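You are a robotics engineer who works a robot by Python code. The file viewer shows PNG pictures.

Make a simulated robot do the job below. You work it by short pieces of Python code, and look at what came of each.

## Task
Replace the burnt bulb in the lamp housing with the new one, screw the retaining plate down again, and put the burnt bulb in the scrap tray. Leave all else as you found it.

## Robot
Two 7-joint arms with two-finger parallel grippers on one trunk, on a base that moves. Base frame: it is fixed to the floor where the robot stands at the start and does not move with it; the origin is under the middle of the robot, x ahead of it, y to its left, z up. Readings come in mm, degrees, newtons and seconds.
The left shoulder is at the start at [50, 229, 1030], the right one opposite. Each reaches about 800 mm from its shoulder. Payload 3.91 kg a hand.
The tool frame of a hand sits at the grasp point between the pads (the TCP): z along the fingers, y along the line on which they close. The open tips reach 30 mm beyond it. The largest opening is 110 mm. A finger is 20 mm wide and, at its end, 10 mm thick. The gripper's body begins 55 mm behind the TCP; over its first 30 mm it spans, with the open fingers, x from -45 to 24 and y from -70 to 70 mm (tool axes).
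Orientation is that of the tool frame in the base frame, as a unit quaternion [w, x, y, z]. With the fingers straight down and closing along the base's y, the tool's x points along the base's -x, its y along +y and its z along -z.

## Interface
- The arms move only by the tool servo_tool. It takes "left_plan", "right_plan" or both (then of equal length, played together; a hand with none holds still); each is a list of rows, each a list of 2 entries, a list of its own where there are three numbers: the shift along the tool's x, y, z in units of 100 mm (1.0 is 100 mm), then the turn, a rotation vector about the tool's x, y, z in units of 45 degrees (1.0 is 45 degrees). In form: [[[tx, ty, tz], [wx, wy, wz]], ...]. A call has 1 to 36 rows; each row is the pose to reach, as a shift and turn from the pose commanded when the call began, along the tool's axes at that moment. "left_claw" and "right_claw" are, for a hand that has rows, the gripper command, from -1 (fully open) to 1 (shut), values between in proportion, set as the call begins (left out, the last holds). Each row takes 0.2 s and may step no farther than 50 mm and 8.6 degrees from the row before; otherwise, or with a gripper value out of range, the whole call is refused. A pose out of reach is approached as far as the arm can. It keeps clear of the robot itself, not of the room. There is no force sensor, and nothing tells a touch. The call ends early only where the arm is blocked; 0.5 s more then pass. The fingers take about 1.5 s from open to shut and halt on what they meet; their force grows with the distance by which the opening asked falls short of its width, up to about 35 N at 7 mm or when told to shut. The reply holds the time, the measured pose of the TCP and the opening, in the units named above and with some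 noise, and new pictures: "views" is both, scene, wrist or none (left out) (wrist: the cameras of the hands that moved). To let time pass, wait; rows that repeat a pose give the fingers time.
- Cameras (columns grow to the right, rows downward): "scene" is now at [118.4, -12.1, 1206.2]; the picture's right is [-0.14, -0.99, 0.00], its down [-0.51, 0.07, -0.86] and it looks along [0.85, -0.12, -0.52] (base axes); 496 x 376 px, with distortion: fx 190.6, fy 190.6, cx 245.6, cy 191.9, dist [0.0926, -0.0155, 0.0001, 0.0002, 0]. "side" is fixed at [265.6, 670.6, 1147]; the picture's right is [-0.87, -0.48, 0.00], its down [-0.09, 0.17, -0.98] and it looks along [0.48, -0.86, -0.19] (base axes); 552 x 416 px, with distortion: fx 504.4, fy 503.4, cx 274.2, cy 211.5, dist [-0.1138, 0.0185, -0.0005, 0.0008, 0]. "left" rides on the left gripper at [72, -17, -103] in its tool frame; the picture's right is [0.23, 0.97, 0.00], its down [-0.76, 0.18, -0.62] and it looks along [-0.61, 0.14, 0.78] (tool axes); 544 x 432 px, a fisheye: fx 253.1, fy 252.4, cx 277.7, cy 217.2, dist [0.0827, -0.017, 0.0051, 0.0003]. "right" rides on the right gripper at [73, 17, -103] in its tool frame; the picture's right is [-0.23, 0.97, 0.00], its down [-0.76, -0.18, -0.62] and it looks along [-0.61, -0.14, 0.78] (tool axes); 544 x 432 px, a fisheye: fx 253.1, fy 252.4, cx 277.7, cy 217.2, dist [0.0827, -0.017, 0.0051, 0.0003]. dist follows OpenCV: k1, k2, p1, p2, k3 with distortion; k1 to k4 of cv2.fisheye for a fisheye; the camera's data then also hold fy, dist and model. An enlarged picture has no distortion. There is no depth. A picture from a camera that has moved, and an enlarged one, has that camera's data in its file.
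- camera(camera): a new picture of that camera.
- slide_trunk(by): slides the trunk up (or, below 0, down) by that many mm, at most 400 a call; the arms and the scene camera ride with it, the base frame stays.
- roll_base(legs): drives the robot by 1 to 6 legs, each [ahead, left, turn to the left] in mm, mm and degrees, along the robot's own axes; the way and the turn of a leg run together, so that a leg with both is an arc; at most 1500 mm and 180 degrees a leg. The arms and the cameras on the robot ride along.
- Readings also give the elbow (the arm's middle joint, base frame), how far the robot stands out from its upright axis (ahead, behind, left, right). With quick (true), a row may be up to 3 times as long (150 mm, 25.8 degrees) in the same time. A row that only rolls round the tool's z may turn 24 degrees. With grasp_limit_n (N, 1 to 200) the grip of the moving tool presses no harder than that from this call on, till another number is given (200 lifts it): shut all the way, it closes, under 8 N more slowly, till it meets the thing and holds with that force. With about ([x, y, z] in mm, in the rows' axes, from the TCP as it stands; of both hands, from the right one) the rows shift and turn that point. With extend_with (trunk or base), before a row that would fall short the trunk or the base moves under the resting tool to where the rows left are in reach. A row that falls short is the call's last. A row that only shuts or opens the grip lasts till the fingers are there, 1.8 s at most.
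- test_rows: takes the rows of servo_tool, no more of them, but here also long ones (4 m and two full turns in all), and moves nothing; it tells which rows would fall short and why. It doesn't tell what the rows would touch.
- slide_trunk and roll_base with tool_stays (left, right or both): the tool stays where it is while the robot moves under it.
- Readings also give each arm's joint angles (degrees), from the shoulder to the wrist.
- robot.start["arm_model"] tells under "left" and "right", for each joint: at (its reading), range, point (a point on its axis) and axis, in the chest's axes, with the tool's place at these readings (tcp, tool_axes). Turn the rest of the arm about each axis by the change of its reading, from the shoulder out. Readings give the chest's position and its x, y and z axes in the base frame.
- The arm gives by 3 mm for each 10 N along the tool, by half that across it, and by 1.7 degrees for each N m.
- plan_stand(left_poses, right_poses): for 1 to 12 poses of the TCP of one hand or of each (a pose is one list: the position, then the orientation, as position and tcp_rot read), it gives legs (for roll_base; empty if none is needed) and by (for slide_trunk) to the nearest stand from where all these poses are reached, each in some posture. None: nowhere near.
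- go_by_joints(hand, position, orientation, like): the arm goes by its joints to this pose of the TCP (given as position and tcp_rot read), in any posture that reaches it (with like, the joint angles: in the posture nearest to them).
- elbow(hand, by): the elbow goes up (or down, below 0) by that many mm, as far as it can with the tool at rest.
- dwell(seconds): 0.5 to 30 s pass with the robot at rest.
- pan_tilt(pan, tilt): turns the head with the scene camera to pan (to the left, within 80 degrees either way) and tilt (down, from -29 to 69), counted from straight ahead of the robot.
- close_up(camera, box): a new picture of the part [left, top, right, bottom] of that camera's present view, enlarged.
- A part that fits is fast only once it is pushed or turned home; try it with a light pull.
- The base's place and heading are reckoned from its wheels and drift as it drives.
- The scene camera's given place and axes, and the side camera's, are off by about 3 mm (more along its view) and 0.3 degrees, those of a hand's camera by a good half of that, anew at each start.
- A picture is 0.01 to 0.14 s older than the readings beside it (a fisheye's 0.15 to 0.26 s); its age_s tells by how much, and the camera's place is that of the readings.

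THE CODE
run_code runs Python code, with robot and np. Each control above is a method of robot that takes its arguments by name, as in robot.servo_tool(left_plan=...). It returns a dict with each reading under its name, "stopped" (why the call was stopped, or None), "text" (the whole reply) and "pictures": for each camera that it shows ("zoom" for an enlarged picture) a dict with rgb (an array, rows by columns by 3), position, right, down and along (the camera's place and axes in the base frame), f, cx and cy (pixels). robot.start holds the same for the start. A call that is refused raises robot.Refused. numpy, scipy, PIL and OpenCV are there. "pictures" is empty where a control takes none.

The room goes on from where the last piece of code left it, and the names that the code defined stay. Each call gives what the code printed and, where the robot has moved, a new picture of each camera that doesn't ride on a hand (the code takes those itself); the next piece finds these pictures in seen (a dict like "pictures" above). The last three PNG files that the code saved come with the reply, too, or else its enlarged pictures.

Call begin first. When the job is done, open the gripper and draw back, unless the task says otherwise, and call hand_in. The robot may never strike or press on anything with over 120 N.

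Request:
begin()

```text
The code runs in /workdir/runs/start0.
clock: 0.0
left_position: [383.7, 161.2, 1122.3]
left_tcp_rot: [0.0, 0.0, 1.0, 0.0]
left_opening: 110.0
left_joint angles: [123.4, 37.4, -80.7, 94.9, -58.3, 115.2, -112.9]
left_elbow: [267.2, 403.7, 1175.5]
right_position: [329.0, -123.7, 1111.9]
right_tcp_rot: [-0.001, 0.0, 1.0, 0.0]
right_opening: 110.2
right_joint angles: [118.6, 34.1, -70.5, 104.8, -54.7, 115.2, -96.9]
right_elbow: [282.4, -387.5, 1162.6]
trunk travel left (down, up): [-250.0, 253.0]
robot x, y, heading: [0.4, -1.5, 0.2]
stands out: [429.0, 295.0, 467.0, 453.0]
chest position: [0.2, -0.7, 1030.1]
chest axes: [[1.0, 0.0, 0.0], [0.0, 1.0, 0.0], [0.0, 0.0, 1.0]]
head pan, tilt: [-7.8, 31.1]
at 0 s; pictures: scene, side
```

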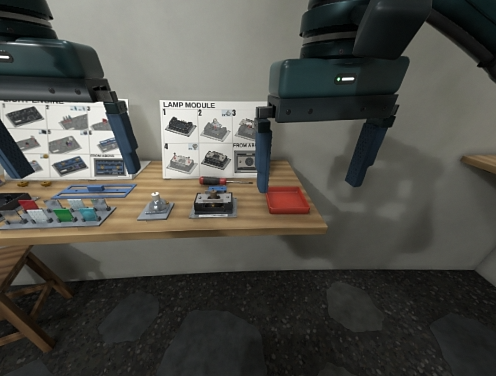

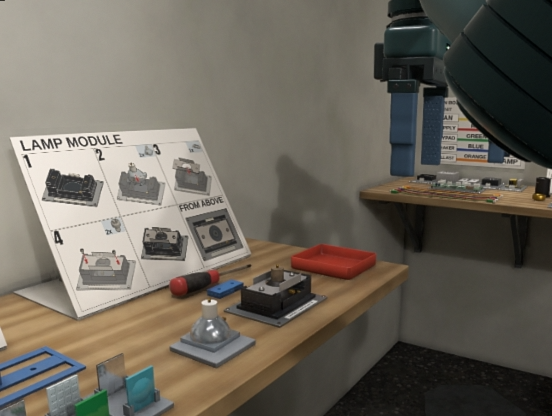

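```python
from PIL import Image
import cv2, json
def sv(p,name):
    Image.fromarray(p['rgb']).save(name)
print(robot.start.keys())
print(robot.start['arm_model'])
r=robot.close_up(camera='side',box=[0,115,260,325]); sv(r['pictures']['zoom'],'a.png')
r=robot.close_up(camera='side',box=[160,230,340,370]); sv(r['pictures']['zoom'],'b.png')
r=robot.close_up(camera='scene',box=[130,150,250,240]); sv(r['pictures']['zoom'],'c.png')
print(r['text'])
```

```text
dict_keys(['stopped', 'text', 'clock', 'left_position', 'left_tcp_rot', 'left_opening', 'left_joint angles', 'left_elbow', 'right_position', 'right_tcp_rot', 'right_opening', 'right_joint angles', 'right_elbow', 'trunk travel left (down, up)', 'robot x, y, heading', 'stands out', 'chest position', 'chest axes', 'head pan, tilt', 'pictures', 'arm_model'])
{'left': {'at': [123.39, 37.36, -80.67, 94.91, -58.32, 115.16, -112.9], 'range': [[-66.0, 170.0], [-23.0, 147.0], [-147.0, 147.0], [2.0, 144.0], [-164.0, 164.0], [-115.0, 115.0], [-172.0, 172.0]], 'point': [[50.0, 164.6, 0.0], [50.0, 229.0, 0.0], [111.7, 285.4, 40.7], [264.0, 401.4, 144.9], [311.7, 332.2, 195.3], [383.6, 162.1, 282.1], [383.6, 162.1, 227.1]], 'axis': [[0.0, -1.0, 0.0], [-0.5503, 0.0, 0.835], [-0.6637, -0.6068, -0.4374], [0.6252, -0.1289, -0.7698], [-0.3524, 0.8334, -0.4257], [0.921, 0.3897, 0.0005], [-0.0007, 0.0003, 1.0]], 'slides': [False, False, False, False, False, False, False], 'tcp': [383.7, 162.1, 92.1], 'tool_axes': [[-1.0, -0.0006, -0.0007], [-0.0006, 1.0, -0.0003], [0.0007, -0.0003, -1.0]]}, 'right': {'at': [118.62, 34.11, -70.5, 104.78, -54.68, 115.16, -96.87], 'range': [[-66.0, 170.0], [-23.0, 147.0], [-147.0, 147.0], [2.0, 144.0], [-164.0, 164.0], [-115.0, 115.0], [-172.0, 172.0]], 'point': [[50.0, -164.6, 0.0], [50.0, -229.0, 0.0], [117.6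, -281.2, 36.9], [281.4, -387.3, 133.9], [307.4, -307.9, 185.3], [329.6, -124.8, 272.4], [329.6, -124.7, 217.4]], 'axis': [[0.0, -1.0, 0.0], [0.479, 0.0, -0.8778], [0.7268, -0.5608, 0.3966], [-0.6159, -0.2764, 0.7378], [0.1087, 0.8977, 0.4271], [-0.9927, 0.1202, -0.0001], [0.0003, 0.002, -1.0]], 'slides': [False, False, False, False, False, False, False], 'tcp': [329.7, -124.4, 82.4], 'tool_axes': [[-1.0, 0.0007, -0.0003], [0.0007, 1.0, 0.002], [0.0003, 0.002, -1.0]]}}
4.19 times; it has an f, cx and cy of its own
at 0 s; pictures: a.png, b.png, c.png
```

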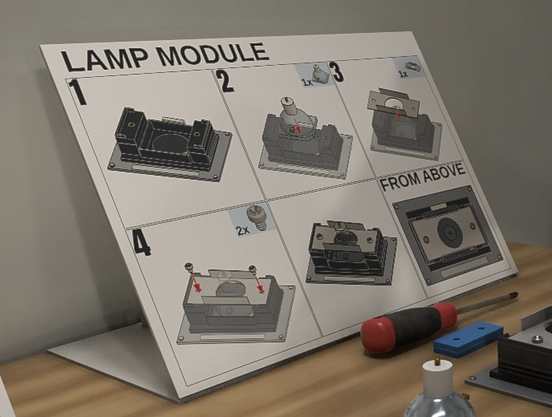

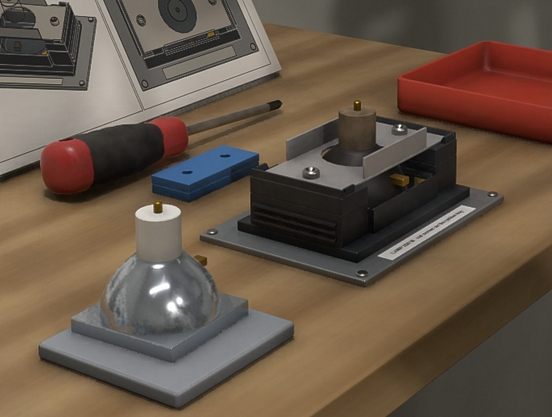

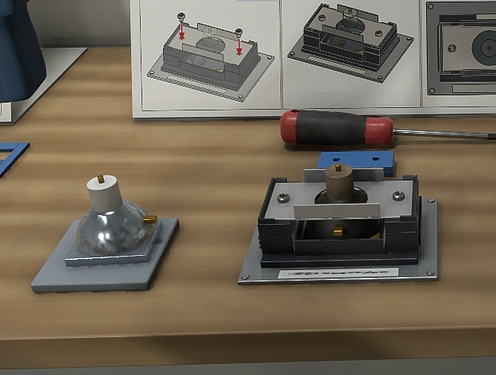

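```python
r=robot.close_up(camera='side',box=[110,135,205,205]); sv(r['pictures']['zoom'],'a.png')
r=robot.close_up(camera='side',box=[65,205,160,300]); sv(r['pictures']['zoom'],'b.png')
r=robot.close_up(camera='side',box=[225,255,325,330]); sv(r['pictures']['zoom'],'c.png')
print(r['text'])
```

```text
5.48 times; it has an f, cx and cy of its own
at 0 s; pictures: a.png, b.png, c.png
```

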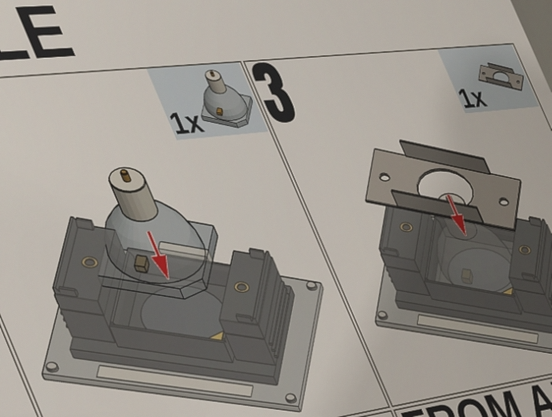

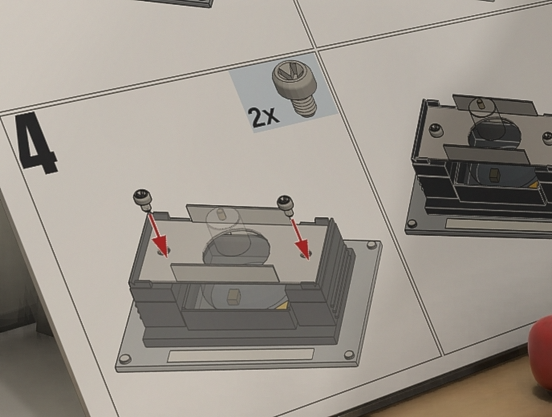

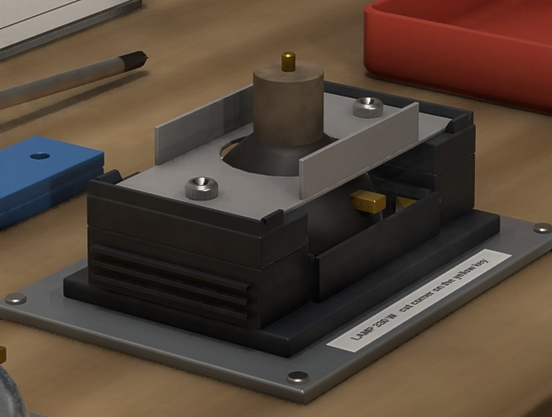

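```python
from scipy.spatial.transform import Rotation as Rot
np.set_printoptions(precision=2,suppress=True,linewidth=160)
def ray(p,uv):
    uv=np.array(uv,float).reshape(-1,1,2)
    K=np.array([[p['f'],0,p['cx']],[0,p.get('fy',p['f']),p['cy']],[0,0,1.]])
    d=p.get('dist',None); m=p.get('model',None)
    if d is None or len(d)==0:
        n=(uv.reshape(-1,2)-K[:2,2])/np.array([K[0,0],K[1,1]])
    elif len(d)==4:
        n=cv2.fisheye.undistortPoints(uv,K,np.array(d,float)).reshape(-1,2)
    else:
        n=cv2.undistortPoints(uv,K,np.array(d,float)).reshape(-1,2)
    R=np.array([p['right'],p['down'],p['along']],float).T
    v=(R@np.c_[n,np.ones(len(n))].T).T
    v/=np.linalg.norm(v,axis=1,keepdims=True)
    return np.array(p['position'],float),(v[0] if len(v)==1 else v)
def proj(p,X):
    X=np.array(X,float).reshape(-1,3)
    R=np.array([p['right'],p['down'],p['along']],float)
    c=(R@(X-np.array(p['position'])).T).T
    K=np.array([[p['f'],0,p['cx']],[0,p.get('fy',p['f']),p['cy']],[0,0,1.]])
    d=p.get('dist',None)
    if d is None or len(d)==0:
        uv=c[:,:2]/c[:,2:]*np.array([K[0,0],K[1,1]])+K[:2,2]
    elif len(d)==4:
        uv=cv2.fisheye.projectPoints(c.reshape(-1,1,3),np.zeros(3),np.zeros(3),K,np.array(d,float))[0].reshape(-1,2)
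    else:
        uv=cv2.projectPoints(c.reshape(-1,1,3),np.zeros(3),np.zeros(3),K,np.array(d,float))[0].reshape(-1,2)
    return uv[0] if len(uv)==1 else uv
def tri(obs):
    A=np.zeros((3,3));b=np.zeros(3);rs=[]
    for p,uv in obs:
        o,v=ray(p,uv);M=np.eye(3)-np.outer(v,v);A+=M;b+=M@o;rs.append((o,M))
    X=np.linalg.solve(A,b)
    return X,np.array([np.linalg.norm(M@(X-o)) for o,M in rs])
def onz(p,uv,z):
    o,v=ray(p,uv)
    if v.ndim==1: return o+v*(z-o[2])/v[2]
    return o+v*((z-o[2])/v[:,2:])
def cu(cam,box,name=None):
    p=robot.close_up(camera=cam,box=[int(round(b)) for b in box])['pictures']['zoom']
    if name: sv(p,name)
    return p
pb=cu('side',[160,230,340,370]); pc=cu('scene',[130,150,250,240])
print({k:v for k,v in pb.items() if k!='rgb'})
print({k:v for k,v in robot.start['pictures']['scene'].items() if k!='rgb'})
for n,a,b in [('newpin',(158,204),(101,177)),('oldpin',(357,102),(338,167)),('scrL',(311,171),(283,197)),('scrR',(399,128),(399,195)),('baseFL',(363,273),(246,277)),('baseFR',(493,194),(431,274)),('baseBL',(212,231),(276,199)),('holeL',(188,171),(336,159)),('holeR',(225,155),(376,158)),('standFL',(178,398),(32,286)),('standFR',(294,323),(150,284))]:
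    print(n,*tri([(pb,a),(pc,b)]))
```

```text
{'position': array([ 265.6,  670.6, 1147. ]), 'right': array([-0.87, -0.48,  0.  ]), 'down': array([-0.09,  0.17, -0.98]), 'along': array([ 0.48, -0.86, -0.19]), 'f': 1469.0, 'cx': 348.3, 'cy': -54.0, 'age_s': 0.046}
{'position': array([ 118.4,  -12.1, 1206.2]), 'right': array([-0.14, -0.99,  0.  ]), 'down': array([-0.51,  0.07, -0.86]), 'along': array([ 0.85, -0.12, -0.52]), 'f': 190.6, 'cx': 245.6, 'cy': 191.9, 'fy': 190.6, 'dist': array([ 0.09, -0.02,  0.  ,  0.  ,  0.  ]), 'model': 'radial', 'age_s': 0.033}
newpin [629.54 182.73 915.42] [1.06 1.06]
oldpin [620.77  17.76 917.16] [2.47 2.47]
scrL [624.65  59.69 892.07] [1.85 1.85]
scrR [617.36 -24.45 891.63] [2.25 2.25]
baseFL [579.86  86.46 856.51] [2.1 2.1]
baseFR [567.59 -42.6  855.85] [2.77 2.77]
baseBL [677.5  73.1 855.8] [0.3 0.3]
holeL [725.47  25.05 863.73] [1.87 1.87]
holeR [723.32  -9.12 863.24] [1.83 1.83]
standFL [586.32 230.53 857.83] [1.13 1.13]
standFR [579.62 151.11 857.55] [2.13 2.13]
at 0 s; pictures: 008_zoom.png, 009_zoom.png
```

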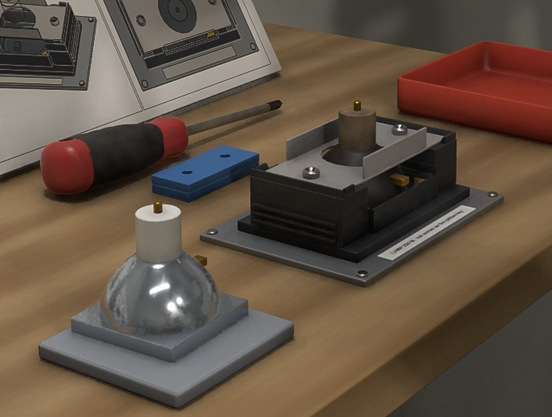

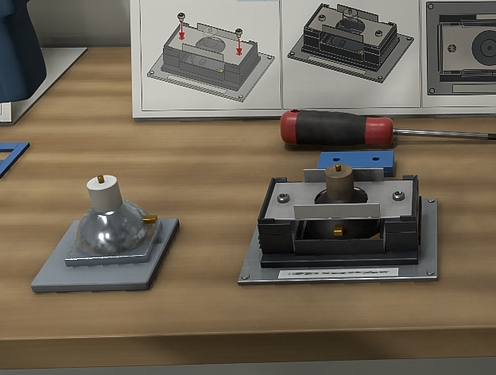

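```python
s0=robot.start['pictures']['scene']
for n,uv in [('edgeR',(327,226)),('edgeM',(200,232)),('edgeL',(20,238)),('backR',(288,161)),('trayFL',(269,208)),('trayFR',(309,208)),('posterL',(163,178)),('posterR',(258,178))]:
    print(n,onz(s0,uv,850))
for n,uv in [('wall',(200,270)),('wall2',(400,270)),('stool',(48,350)),('stool2',(70,297))]:
    print(n,onz(s0,uv,0))
for n,uv in [('butt',(281,126)),('neck',(392,130)),]:
    print(n,onz(pc,uv,864))
r=robot.pan_tilt(pan=0,tilt=69); sv(r['pictures']['scene'],'a.png'); print(r['text'])
r=robot.pan_tilt(pan=55,tilt=45); sv(r['pictures']['scene'],'b.png')
r=robot.pan_tilt(pan=-55,tilt=45); sv(r['pictures']['scene'],'c.png')
r=robot.pan_tilt(pan=0,tilt=35)
```

```text
edgeR [ 492.66 -288.93  850.  ]
edgeM [514.32  56.42 850.  ]
edgeL [562.35 479.58 850.  ]
backR [ 964.   -336.81  850.  ]
trayFL [ 594.82 -151.83  850.  ]
trayFR [ 578.64 -275.86  850.  ]
posterL [854.9  223.68 850.  ]
posterR [ 804.86 -157.13  850.  ]
wall [1062.03  190.96    0.  ]
wall2 [  895.93 -1215.1      0.  ]
stool [730.57 890.95   0.  ]
stool2 [1003.71  957.63    0.  ]
butt [789.46  75.79 864.  ]
neck [767.76 -25.15 864.  ]
clock: 1.4
left_position: [383.7, 161.2, 1122.3]
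left_tcp_rot: [0.0, 0.0, 1.0, 0.0]
left_opening: 110.0
left_joint angles: [123.4, 37.4, -80.7, 94.9, -58.3, 115.2, -112.9]
left_elbow: [267.2, 403.7, 1175.5]
right_position: [329.0, -123.7, 1111.9]
right_tcp_rot: [-0.001, 0.0, 1.0, 0.0]
right_opening: 110.2
right_joint angles: [118.6, 34.1, -70.5, 104.8, -54.7, 115.2, -96.9]
right_elbow: [282.4, -387.5, 1162.6]
trunk travel left (down, up): [-250.0, 253.0]
robot x, y, heading: [0.4, -1.5, 0.2]
stands out: [429.0, 295.0, 467.0, 454.0]
chest position: [0.2, -0.7, 1030.1]
chest axes: [[1.0, 0.0, 0.0], [0.0, 1.0, 0.0], [0.0, 0.0, 1.0]]
head pan, tilt: [0.0, 68.8]
at 7 s; pictures: scene, side, a.png, b.png, c.png
```

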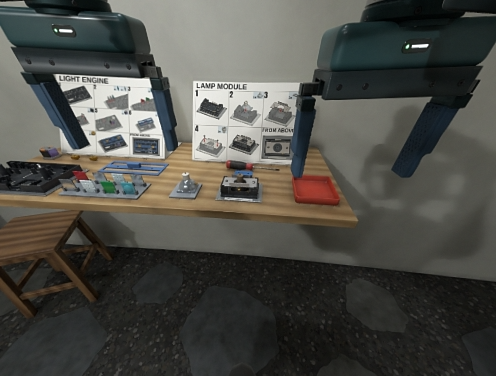

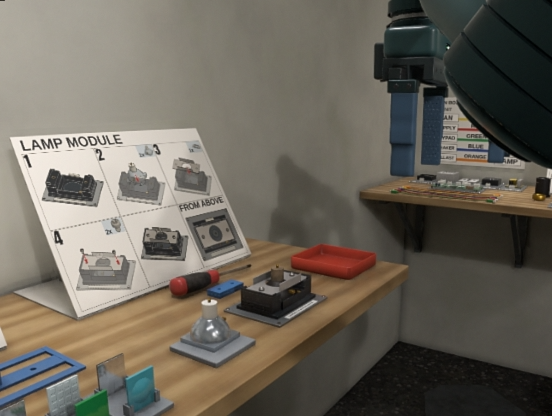

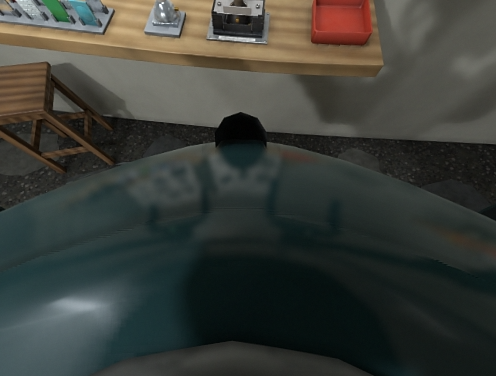

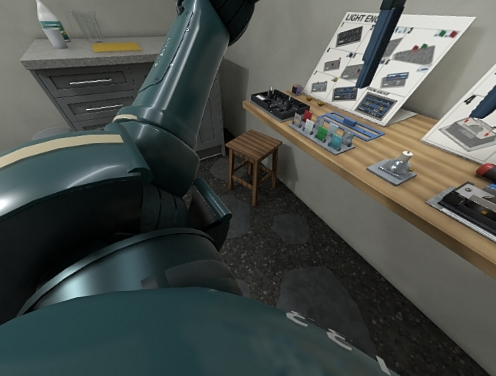

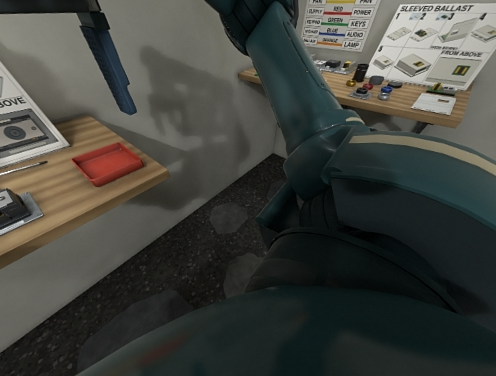

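```python
AM=robot.start['arm_model']
def fk(h,q,full=False):
    m=AM[h]; R=np.eye(3); t=np.zeros(3); pts=[];axs=[]
    for i in range(7):
        a=np.array(m['axis'][i]);a=a/np.linalg.norm(a);p=np.array(m['point'][i])
        pts.append(R@p+t);axs.append(R@a)
        Ri=Rot.from_rotvec(a*np.radians(q[i]-m['at'][i])).as_matrix()
        t=t+R@(p-Ri@p); R=R@Ri
    P=R@np.array(m['tcp'])+t; T=R@np.array(m['tool_axes']).T
    return (P,T,np.array(pts),np.array(axs)) if full else (P,T)
def q2R(q): return Rot.from_quat([q[1],q[2],q[3],q[0]]).as_matrix()
def R2q(R):
    x,y,z,w=Rot.from_matrix(R).as_quat(); return [float(w),float(x),float(y),float(z)]
def Rz(a): return Rot.from_euler('z',a,degrees=True).as_matrix()
def Ry(a): return Rot.from_euler('y',a,degrees=True).as_matrix()
def Rx(a): return Rot.from_euler('x',a,degrees=True).as_matrix()
RD=np.diag([-1.,1,-1])
def down(yaw): return Rz(yaw)@RD
def L(x): return [float(v) for v in x]
def pose(p,R): return L(p)+R2q(R)
for yaw in (0,180):
    try:
        r=robot.plan_stand(left_poses=[pose([630,183,900],down(yaw)),pose([620,18,900],down(yaw)),pose([724,8,1030],down(yaw))],right_poses=[pose([780,20,865],down(yaw)),pose([630,-220,880],down(yaw)),pose([724,8,1030],down(yaw))])
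        print(r['text'])
    except Exception as e: print(e)
for h in ('left','right'):
    print(fk(h,AM[h]['at'])); print(fk(h,[0]*7,True))
```

```text
legs: [[300.0, 0.0, 0.0]]
by: 0.0
legs: [[300.0, 0.0, 0.0]]
by: 0.0
(array([383.7, 162.1,  92.1]), array([[-1., -0.,  0.],
       [-0.,  1., -0.],
       [-0., -0., -1.]]))
(array([  50.13,  229.04, -800.01]), array([[-1., -0.,  0.],
       [-0.,  1., -0.],
       [-0., -0., -1.]]), array([[  50.  ,  164.6 ,    0.  ],
       [  50.  ,  229.  ,    0.  ],
       [  50.03,  228.98,  -92.97],
       [  70.02,  228.92, -310.02],
       [  50.02,  228.97, -405.96],
       [  50.08,  228.99, -610.01],
       [  50.12,  229.01, -665.01]]), array([[ 0., -1.,  0.],
       [ 1.,  0., -0.],
       [ 0.,  0.,  1.],
       [ 0., -1.,  0.],
       [ 0.,  0.,  1.],
       [ 0., -1.,  0.],
       [-0.,  0.,  1.]]))
(array([ 329.7, -124.4,   82.4]), array([[-1.,  0.,  0.],
       [ 0.,  1.,  0.],
       [-0.,  0., -1.]]))
(array([  50.17, -229.01, -800.08]), array([[-1.,  0.,  0.],
       [ 0.,  1., -0.],
       [-0., -0., -1.]]), array([[  50.  , -164.6 ,    0.  ],
       [  50.  , -229.  ,    0.  ],
       [  50.01, -229.03,  -93.04],
       [  70.01, -229.05, -310.06],
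       [  50.09, -229.01, -406.11],
       [  50.09, -229.  , -610.08],
       [  50.1 , -229.02, -665.08]]), array([[ 0., -1.,  0.],
       [-1.,  0., -0.],
       [ 0., -0., -1.],
       [-0., -1.,  0.],
       [-0., -0., -1.],
       [ 0., -1.,  0.],
       [ 0., -0., -1.]]))
at 7 s; pictures: scene, side
```

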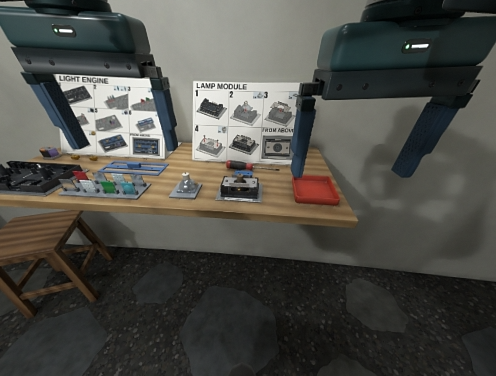

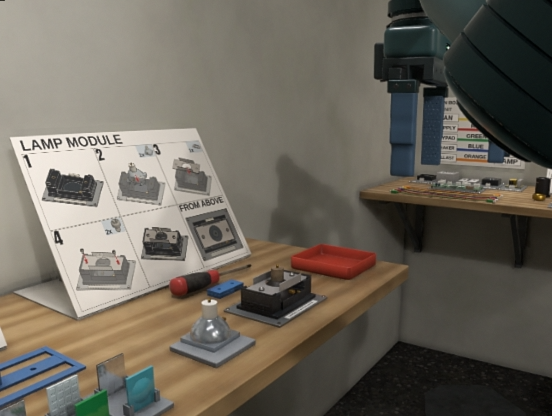

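```python
ST={'r':robot.start}
def upd(r):
    if 'left_position' in r: ST['r']=r
    return r
def meas(h,r=None):
    r=r or ST['r']; return np.array(r[h+'_position'],float),q2R(r[h+'_tcp_rot'])
def joints(h): return np.array(ST['r'][h+'_joint angles'],float)
CMD={}
def sync(h=None):
    for k in ([h] if h else ['left','right']): CMD[k]=meas(k)
upd(robot.dwell(seconds=0.5)); sync()
def rel(h,p,R):
    p0,R0=CMD[h]
    return [L(R0.T@(np.array(p,float)-p0)/100),L(Rot.from_matrix(R0.T@R).as_rotvec(degrees=True)/45)]
def interp(p0,R0,p,R,ds=30,da=7):
    p=np.array(p,float)
    rv=Rot.from_matrix(R0.T@R).as_rotvec(degrees=True)
    n=max(1,int(np.ceil(np.linalg.norm(p-p0)/ds-1e-6)),int(np.ceil(np.linalg.norm(rv)/da-1e-6)))
    return [(p0+(p-p0)*i/n,R0@Rot.from_rotvec(rv*i/n,degrees=True).as_matrix()) for i in range(1,n+1)]
def err(h):
    p,R=meas(h);pc_,Rc=CMD[h]
    return p-pc_,Rot.from_matrix(R@Rc.T).as_rotvec(degrees=True)
def stat(h):
    p,R=meas(h);e=err(h)
    print(h,'p',p,'err',e[0],e[1],'open',ST['r'][h+'_opening'],'q',joints(h),'t',ST['r']['clock'])
def play(h,poses,claw=None,quiet=False,**kw):
    r=None
    for i in range(0,len(poses),36):
        ch=poses[i:i+36]
        a={h+'_plan':[rel(h,p,R) for p,R in ch]}
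        if claw is not None: a[h+'_claw']=float(claw)
        r=upd(robot.servo_tool(**a,**kw))
        if r['stopped']:
            print('STOPPED',r['stopped']); print(r['text']); sync(h); raise RuntimeError('stopped')
        CMD[h]=(np.array(ch[-1][0],float),ch[-1][1])
    if not quiet: stat(h)
    return r
def mv(h,p=None,R=None,d=None,ds=30,da=7,claw=None,hold=0,**kw):
    p0,R0=CMD[h]
    p=p0.copy() if p is None else np.array(p,float)
    if d is not None: p=p+np.array(d,float)
    R=R0 if R is None else R
    ps=interp(p0,R0,p,R,ds,da)+[(p,R)]*hold
    return play(h,ps,claw,**kw)
def cl(w): return float(np.clip(1-2*w/110,-1,1))
def grip(h,w,**kw): return play(h,[CMD[h]],cl(w),**kw)
def test(h,p,R):
    print(robot.test_rows(**{h+'_plan':[rel(h,p,R)]})['text'])
def cam(c,name=None):
    p=robot.camera(camera=c)['pictures'][c]
    if name: sv(p,name)
    return p
r=mv('left',R=down(150),da=20)
print(r['text'])
p=cam('left','a.png'); print({k:v for k,v in p.items() if k!='rgb'})
p2=cam('right','b.png')
```

```text
left p [ 383.4  160.8 1122.4] err [-0.3 -0.4  0.1] [-0.08  0.14  0.34] open 110.0 q [ 151.7   33.  -120.1   94.9  -40.7   96.6   21.1] t 9.5
clock: 9.5
left_position: [383.4, 160.8, 1122.4]
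left_tcp_rot: [0.001, 0.967, -0.256, -0.001]
left_opening: 110.0
left_joint angles: [151.7, 33.0, -120.1, 94.9, -40.7, 96.6, 21.1]
left_elbow: [185.2, 384.9, 1263.5]
right_position: [328.9, -123.7, 1111.9]
right_tcp_rot: [-0.001, 0.0, 1.0, 0.0]
right_opening: 110.2
right_joint angles: [118.5, 34.2, -70.5, 104.9, -54.7, 115.1, -96.8]
right_elbow: [282.4, -387.5, 1162.6]
left joints allow a turn about the tool's z of: [210.0, -170.0]
trunk travel left (down, up): [-250.0, 253.0]
robot x, y, heading: [0.4, -1.5, 0.2]
stands out: [481.0, 295.0, 456.0, 454.0]
chest position: [-0.9, 0.5, 1030.8]
chest axes: [[1.0, 0.0, 0.0], [0.0, 1.0, 0.0], [0.0, 0.0, 1.0]]
head pan, tilt: [0.0, 34.9]
{'position': array([ 456. ,  141.3, 1224.8]), 'right': array([-0.29, -0.96,  0.  ]), 'down': array([-0.75,  0.22,  0.62]), 'along': array([-0.6 ,  0.18, -0.78]), 'f': 253.1, 'cx': 277.7, 'cy': 217.2, 'fy': 252.4, 'dist': array([ 0.08, -0.02,  0.01,  0.  ]), 'model': 'fisheye', 'age_s': 0.224}
at 10 s; pictures: scene, side, a.png, b.png
```

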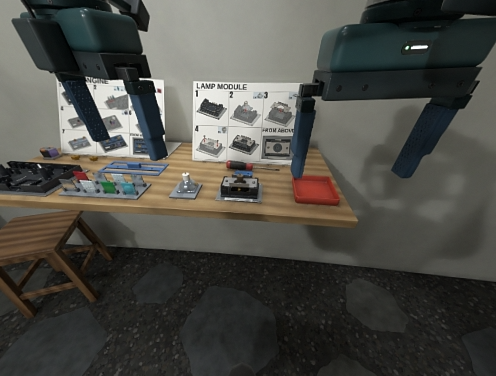

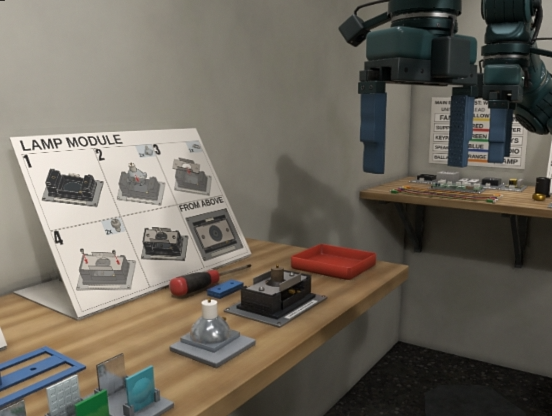

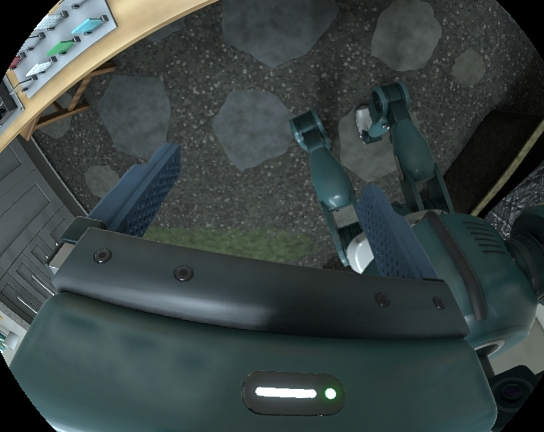

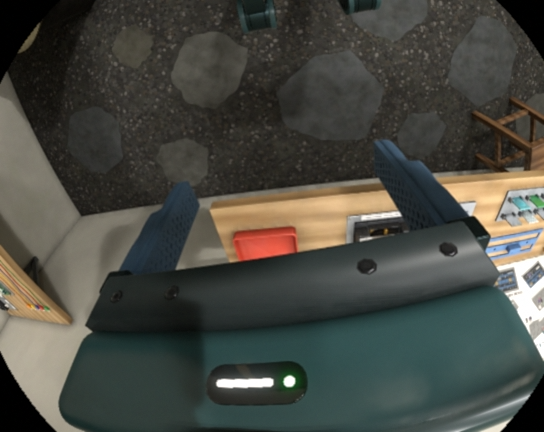

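```python
print(onz(p,(305,118),100),onz(p,(392,88),100), onz(p,(330,200),450))
mv('left',R=down(0),da=20)
r=upd(robot.slide_trunk(by=150)); print(r['text'])
r=upd(robot.roll_base(legs=[[0,70,-5.4],[230,0,0]])); print(r['text']); sync()
```

```text
[104.8  117.63 100.  ] [ 151.47 -296.25  100.  ] [-114.74  105.8   450.  ]
left p [ 385.3  162.9 1122. ] err [ 1.6  1.7 -0.3] [-0.11 -0.11  0.11] open 110.0 q [ 135.7   37.8  -97.4   95.1  -51.6  106.7 -119. ] t 11.7
clock: 14.1
left_position: [383.4, 162.0, 1272.3]
left_tcp_rot: [0.001, -0.003, 1.0, -0.002]
left_opening: 110.0
left_joint angles: [136.5, 37.6, -98.5, 95.0, -51.1, 106.3, -119.3]
left_elbow: [231.5, 402.8, 1365.8]
right_position: [330.4, -124.9, 1261.4]
right_tcp_rot: [-0.001, 0.001, 1.0, 0.0]
right_opening: 110.2
right_joint angles: [118.4, 34.2, -70.4, 104.9, -54.8, 115.2, -96.8]
right_elbow: [283.5, -391.1, 1310.3]
trunk travel left (down, up): [-400.0, 103.0]
robot x, y, heading: [0.4, -1.5, 0.2]
stands out: [430.0, 295.0, 468.0, 454.0]
chest position: [-0.4, 0.1, 1179.3]
chest axes: [[1.0, 0.0, -0.0001], [0.0, 1.0, 0.0], [0.0001, 0.0, 1.0]]
head pan, tilt: [0.0, 34.9]
clock: 17.1
left_position: [624.2, 177.9, 1271.4]
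left_tcp_rot: [0.001, 0.043, 0.999, -0.002]
left_opening: 110.0
left_joint angles: [136.5, 37.6, -98.4, 95.0, -51.1, 106.3, -119.3]
left_elbow: [491.2, 431.0, 1361.1]
right_position: [545.4, -104.6, 1262.2]
right_tcp_rot: [-0.001, 0.045, 0.999, 0.001]
right_opening: 110.2
right_joint angles: [118.5, 34.1, -70.4, 104.8, -54.7, 115.2, -96.8]
right_elbow: [472.2, -360.4, 1312.4]
trunk travel left (down, up): [-400.0, 103.0]
robot x, y, heading: [229.8, 50.6, -5.0]
stands out: [430.0, 295.0, 468.0, 453.0]
chest position: [227.5, 51.0, 1180.4]
chest axes: [[0.9959, -0.0905, -0.0005], [0.0905, 0.9959, -0.0001], [0.0005, 0.0, 1.0]]
head pan, tilt: [0.0, 34.9]
at 17 s; pictures: scene, side
```

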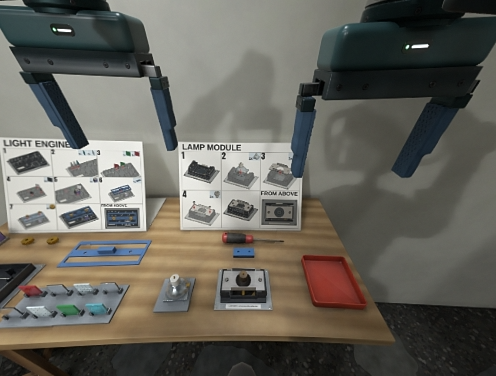

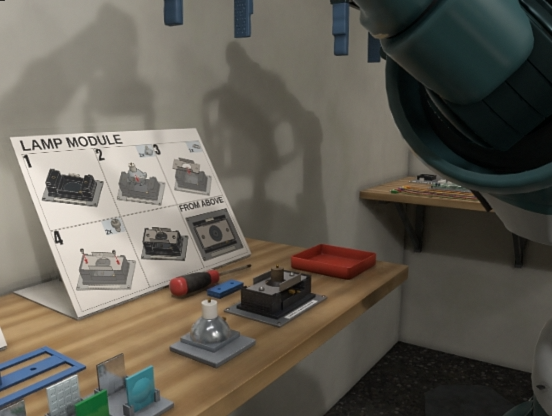

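```python
YAW=-5.4
LOG=[]
_upd=upd
def upd(r):
    if 'left_position' in r:
        ST['r']=r
    return r
def fkw(h,q=None):
    q=joints(h) if q is None else q
    P,T=fk(h,q); Rc=np.array(ST['r']['chest axes']).T
    return Rc@P+np.array(ST['r']['chest position']),Rc@T
def stat(h):
    p,R=meas(h);e=err(h);pf,Rf=fkw(h)
    print(h,'cmd',CMD[h][0],'err',e[0],e[1],'fk-cmd',pf-CMD[h][0],'open',ST['r'][h+'_opening'],'q',joints(h),'t',ST['r']['clock'])
PIC={}
def snap(c,name,box=None,save=True):
    if box is None: p=robot.camera(camera=c)['pictures'][c]
    else: p=robot.close_up(camera=c,box=[int(round(b)) for b in box])['pictures']['zoom']
    p=dict(p); p['cam']=c; p['cmd']={k:(v[0].copy(),v[1].copy()) for k,v in CMD.items()}
    p['rd']={k:v for k,v in ST['r'].items() if k not in('pictures','text')}
    PIC[name]=p
    if save: sv(p,name+'.png')
    return p
upd(robot.pan_tilt(pan=-3,tilt=50))
mv('left',[640,60,1100],down(YAW))
mv('left',[660,14,985],down(YAW))
p=snap('left','l1'); print(p['position'],meas('left')[0]+meas('left')[1]@np.array([72,-17,-103]))
snap('scene','s1',[190,150,300,250])
```

```text
left cmd [ 640.   60. 1100.] err [-1.4 -2.2  0. ] [0.   0.   0.01] fk-cmd [-1.88 -0.76  0.96] open 110.0 q [ 119.9   22.  -105.1  101.5  -63.5   82.1 -106.2] t 20.1
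left cmd [660.  14. 985.] err [-1.9 -0.6 -0.6] [-0.   -0.    0.01] fk-cmd [-2.8  -1.44  0.64] open 110.0 q [ 108.1   11.7 -112.7   94.3  -72.9   70.7 -104.1] t 21.6
[ 584.5    3.8 1089. ] [ 584.82    3.23 1087.4 ]
at 22 s; pictures: scene, side, l1.png, s1.png
```

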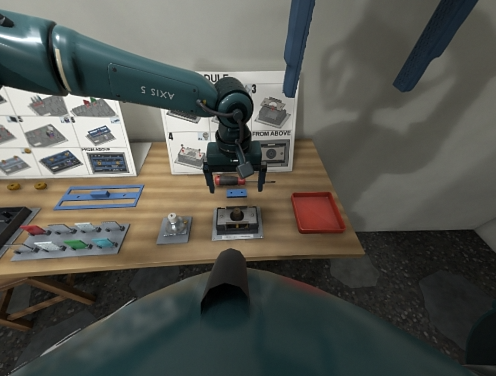

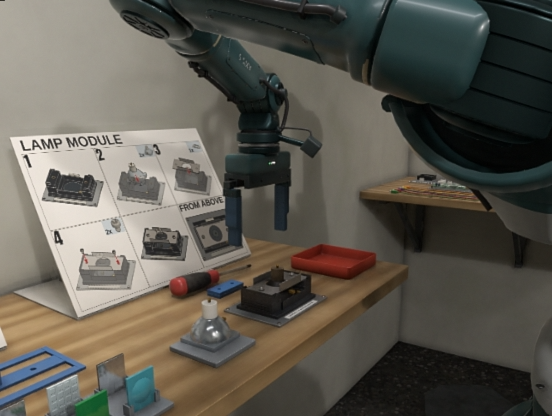

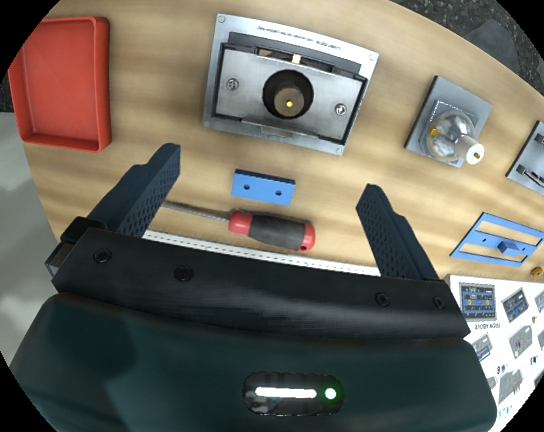

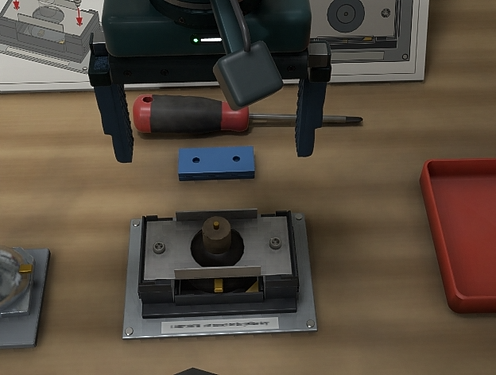

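```python
print([list(PIC['l1'][k]) for k in ('position','right','down','along')])
snap('left','l1h',[195,5,385,160])
snap('left','l1d',[150,160,330,270])
snap('left','l1b',[395,65,505,180])
print([list(PIC['l1b'][k]) for k in ('position','right','down','along')],PIC['l1b']['f'],PIC['l1b']['cx'],PIC['l1b']['cy'])
```

```text
[[np.float64(584.5), np.float64(3.8), np.float64(1089.0)], [np.float64(-0.1347), np.float64(0.9909), np.float64(-0.0009)], [np.float64(0.773), np.float64(0.1057), np.float64(0.6254)], [np.float64(0.6198), np.float64(0.0836), np.float64(-0.7802)]]
[[np.float64(584.5), np.float64(3.8), np.float64(1089.0)], [np.float64(-0.1347), np.float64(0.9909), np.float64(-0.0009)], [np.float64(0.773), np.float64(0.1057), np.float64(0.6254)], [np.float64(0.6198), np.float64(0.0836), np.float64(-0.7802)]] 659.6 -325.7 615.4
at 22 s; pictures: l1h.png, l1d.png, l1b.png
```

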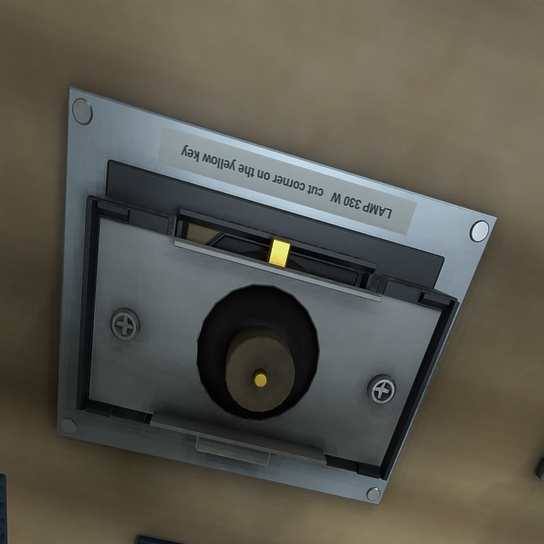

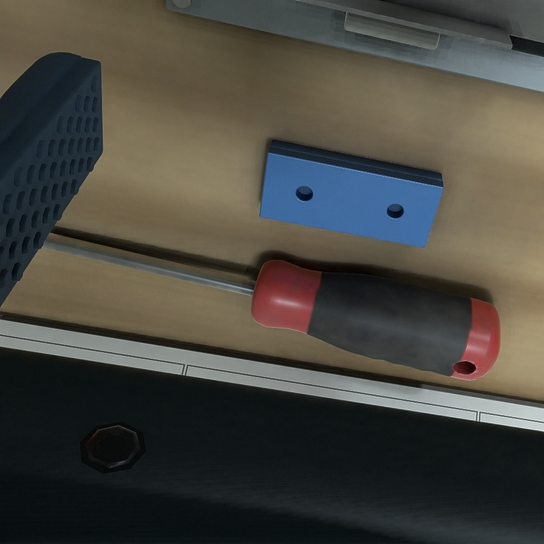

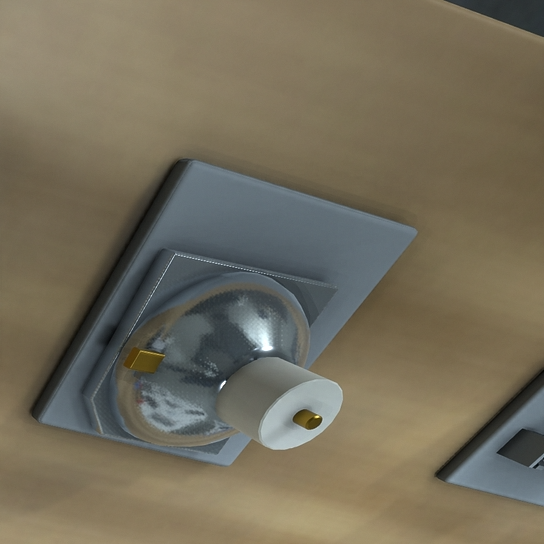

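```python
import os,shutil
BASECAM={}
def base(c):
    p=robot.camera(camera=c)['pictures'][c]; BASECAM[c]=p; return p
def zat(c,X,half,name,save=False,pb=None,minpx=0):
    pb=pb or base(c)
    X=np.array(X,float)
    H,W=pb['rgb'].shape[:2]
    o=np.array(pb['position']);v=X-o;v/=np.linalg.norm(v)
    a=np.cross(v,pb['down']);a/=np.linalg.norm(a);b=np.cross(v,a)
    uv=proj(pb,[X+half*(np.cos(t)*a+np.sin(t)*b) for t in np.linspace(0,2*np.pi,12,endpoint=False)])
    lo=uv.min(0);hi=uv.max(0);c0=(lo+hi)/2;s=max((hi-lo).max()/2,minpx/2)
    box=[max(0,c0[0]-s),max(0,c0[1]-s),min(W,c0[0]+s),min(H,c0[1]+s)]
    return snap(c,name,box,save)
EX=Rz(YAW)@np.array([1.,0,0]);EY=Rz(YAW)@np.array([0,1.,0]);EZ=np.array([0,0,1.])
def plane(p,C,eu,ev,half,res):
    hw,hh=(half,half) if np.isscalar(half) else half
    nu=int(round(2*hw/res))+1;nv=int(round(2*hh/res))+1
    u=(np.arange(nu)-(nu-1)/2)*res;v=(np.arange(nv)-(nv-1)/2)*res
    U,V=np.meshgrid(u,v)
    X=np.array(C,float)+U[...,None]*eu+V[...,None]*ev
    uv=proj(p,X.reshape(-1,3)).reshape(nv,nu,2).astype(np.float32)
    return cv2.remap(np.ascontiguousarray(p['rgb']),uv[...,0],uv[...,1],cv2.INTER_CUBIC)
def ortho(p,C,half,res): return plane(p,C,-EY,-EX,half,res)
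def grid(im,res,step=5,col=(0,255,0),gain=1.0):
    im=np.clip(im.astype(float)*gain,0,255).astype(np.uint8).copy();h,w=im.shape[:2];cx,cy=(w-1)/2,(h-1)/2
    ov=im.copy()
    for k in range(-100,101):
        x=int(round(cx+k*step/res));y=int(round(cy+k*step/res))
        c=(255,0,0) if k==0 else col
        if 0<=x<w: cv2.line(ov,(x,0),(x,h),c,1)
        if 0<=y<h: cv2.line(ov,(0,y),(w,y),c,1)
    return cv2.addWeighted(ov,0.35,im,0.65,0)
def tile(ims,n,name):
    h=max(i.shape[0] for i in ims);w=max(i.shape[1] for i in ims)
    rows=(len(ims)+n-1)//n
    out=np.zeros((rows*(h+2),n*(w+2),3),np.uint8)
    for k,i in enumerate(ims):
        y=(k//n)*(h+2);x=(k%n)*(w+2);out[y:y+i.shape[0],x:x+i.shape[1]]=i
    Image.fromarray(out).save(name)
F={'sL':[624.6,59.7,892],'sR':[617.4,-24.4,892],'pin':[620.8,17.8,917],'rFL':[579.9,86.5,856],'rFR':[567.6,-42.6,856],'rBL':[675,77,856],'rBR':[663,-52,856],'hL':[725.5,25,863.5],'hR':[723.3,-9.1,863.5]}
VIEWS=[]
def survey(h,name):
    upd(robot.dwell(seconds=0.5))
    pb=base(h)
    for k,X in F.items():
        uv=proj(pb,X)
        if 15<uv[0]<530 and 12<uv[1]<245:
            zat(h,X,12,name+'_'+k,pb=pb,minpx=60)
    VIEWS.append((h,name))
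    p,R=CMD[h]
    print(name,'cam in cmd tool',R.T@(pb['position']-p),'in read tool',meas(h)[1].T@(pb['position']-meas(h)[0]),'in fk',fkw(h)[1].T@(pb['position']-fkw(h)[0]))
    Rc=np.array([pb['right'],pb['down'],pb['along']]).T
    print('   rot',Rot.from_matrix(R.T@Rc).as_rotvec(degrees=True),Rot.from_matrix(meas(h)[1].T@Rc).as_rotvec(degrees=True))
survey('left','v0')
for i,(P,yw) in enumerate([([640,14,960],0),([640,60,965],-35),([640,-30,965],35),([630,-20,965],-80),([630,50,965],80),([600,14,965],150),([680,10,960],0)]):
    mv('left',P,down(YAW+yw),da=8); survey('left','v%d'%(i+1))
```

```text
v0 cam in cmd tool [  74.21  -17.26 -104.3 ] in read tool [  72.48  -16.38 -104.6 ] in fk [  71.77  -15.5  -103.27]
   rot [-32.6  -25.99  73.72] [-32.6  -26.    73.73]
left cmd [640.  14. 960.] err [-0.3 -1.5  1.2] [-0.   -0.    0.01] fk-cmd [-2.3  -1.73  2.24] open 110.0 q [ 106.6   11.4 -114.2   98.2  -75.8   67.8  -99.8] t 23.0
v1 cam in cmd tool [  71.46  -16.6  -106.  ] in read tool [  71.74  -13.6  -103.3 ] in fk [  70.22  -14.76 -103.65]
   rot [-32.57 -25.96  73.62] [-32.57 -25.96  73.63]
left cmd [640.  60. 965.] err [ 1.  -0.2 -0.1] [-0.08 -0.22  0.05] fk-cmd [ 1.25 -0.32  0.25] open 110.0 q [ 107.    20.6 -113.6  105.   -78.6   69.4 -136.2] t 24.9
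v2 cam in cmd tool [  72.19  -16.4  -103.8 ] in read tool [  72.64  -16.76 -104.2 ] in fk [  72.68  -16.69 -103.77]
   rot [-32.73 -25.82  73.69] [-32.52 -25.71  73.76]
left cmd [640. -30. 965.] err [ 2.  -1.   0.4] [ 0.17 -0.19  0.2 ] fk-cmd [ 1.9  -1.27  0.35] open 110.0 q [ 108.1    2.8 -115.2   90.3  -70.7   67.1  -65.6] t 27.5
v3 cam in cmd tool [  73.58  -17.77 -104.9 ] in read tool [  74.17  -16.29 -105.11] in fk [  74.1   -15.71 -105.06]
   rot [-32.7  -26.08  73.95] [-32.58 -25.7   73.89]
left cmd [630. -20. 965.] err [ 2.3 -1.6  1. ] [-0.08  0.08  3.27] fk-cmd [-0.19 -0.82  1.18] open 110.0 q [  94.1    9.2  -99.5   94.3  -86.5   80.8 -172.4] t 31.5
v4 cam in cmd tool [  70.88  -20.58 -104.7 ] in read tool [  73.12  -16.8  -104.63] in fk [  72.58  -16.51 -104.6 ]
   rot [-33.17 -24.63  70.43] [-32.51 -25.75  73.7 ]
left cmd [630.  50. 965.] err [-3.5 -0.6  1.4] [-0.04 -0.32  3.7 ] fk-cmd [-2.19 -1.17  1.81] open 110.0 q [  98.2   21.6 -103.5  106.3  -85.8   77.7  -13.1] t 36.4
v5 cam in cmd tool [  72.29  -18.46 -105.1 ] in read tool [  71.89  -17.67 -103.45] in fk [  71.38  -16.88 -103.27]
   rot [-32.79 -24.84  70.32] [-32.47 -25.9   73.76]
left cmd [600.  14. 965.] err [-1.5 -2.7  2.6] [-0.29 -0.15  3.46] fk-cmd [-1.01 -3.85  2.05] open 110.0 q [  99.1   14.3 -104.7  106.   -84.9   75.6   63.2] t 39.1
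v6 cam in cmd tool [  72.6  -19.2 -106.9] in read tool [  73.74  -18.63 -104.5 ] in fk [  72.81  -19.42 -105.14]
   rot [-32.88 -24.58  70.73] [-32.59 -25.76  73.68]
left cmd [680.  10. 960.] err [-1.   2.1  2.3] [0.12 0.11 3.57] fk-cmd [-1.07  1.75  1.97] open 110.0 q [  93.6   13.6 -100.6   89.   -86.2   80.4 -102. ] t 43.9
v7 cam in cmd tool [  72.32  -18.09 -105.6 ] in read tool [  72.2   -15.86 -103.4 ] in fk [  72.28  -15.43 -103.53]
   rot [-32.96 -24.54  70.59] [-32.41 -25.69  73.89]
at 44 s; pictures: scene, side, 123_zoom.png, 124_zoom.png, 125_zoom.png
```

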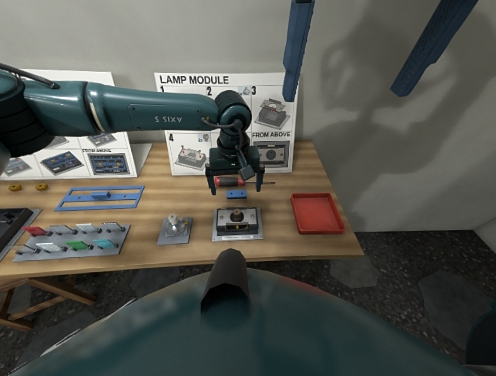

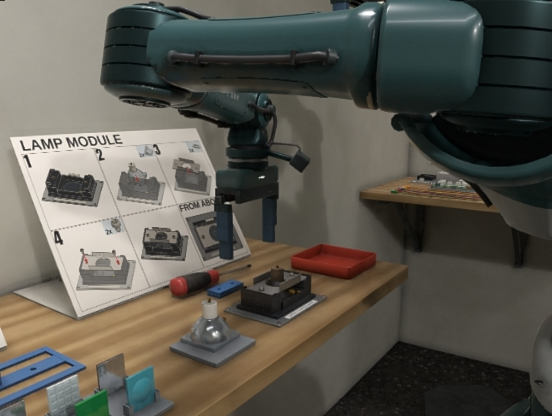

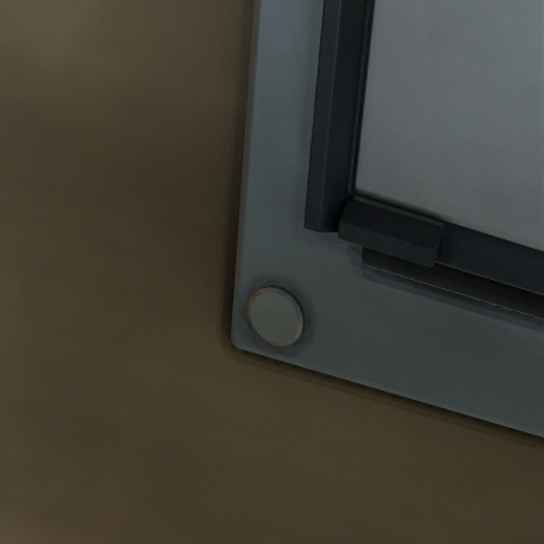

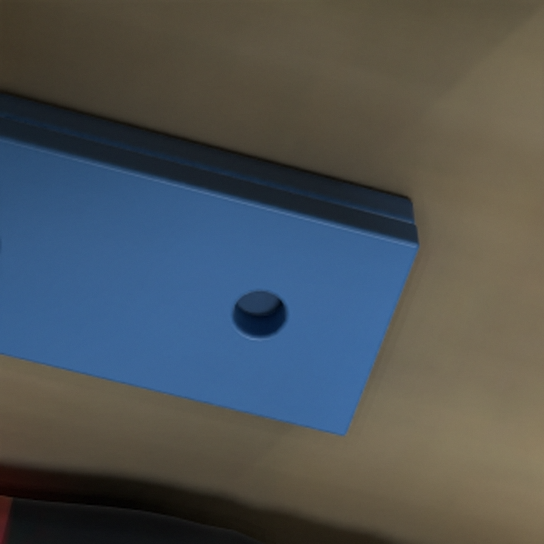

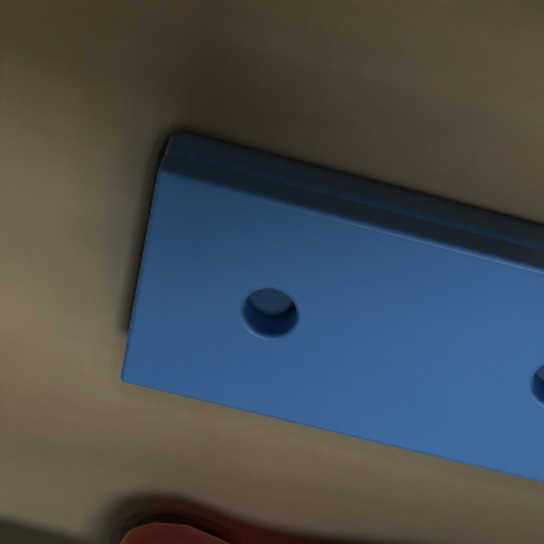

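```python
print(ST['r']['text'])
ims=[]
for h,v in VIEWS:
    for k in F:
        n=v+'_'+k
        ims.append(grid(ortho(PIC[n],F[k],10,0.15),0.15,gain=1.6) if n in PIC else np.zeros((134,134,3),np.uint8))
tile(ims,9,'t.png')
```

```text
clock: 44.4
left_position: [679.0, 12.2, 962.2]
left_tcp_rot: [0.0, 0.017, 1.0, 0.0]
left_opening: 110.0
left_joint angles: [93.6, 13.6, -100.6, 89.0, -86.2, 80.4, -102.1]
left_elbow: [608.3, 301.2, 1200.2]
right_position: [545.3, -103.9, 1261.2]
right_tcp_rot: [-0.001, 0.045, 0.999, 0.001]
right_opening: 110.2
right_joint angles: [117.9, 34.5, -70.6, 105.7, -55.1, 114.6, -96.7]
right_elbow: [472.8, -362.0, 1314.6]
trunk travel left (down, up): [-404.0, 99.0]
robot x, y, heading: [230.2, 50.6, -5.0]
stands out: [498.0, 295.0, 343.0, 455.0]
chest position: [228.3, 50.0, 1185.6]
chest axes: [[0.9959, -0.0905, 0.0], [0.0905, 0.9959, 0.0], [0.0, 0.0, 1.0]]
head pan, tilt: [-2.9, 49.9]
at 44 s; pictures: t.png
```

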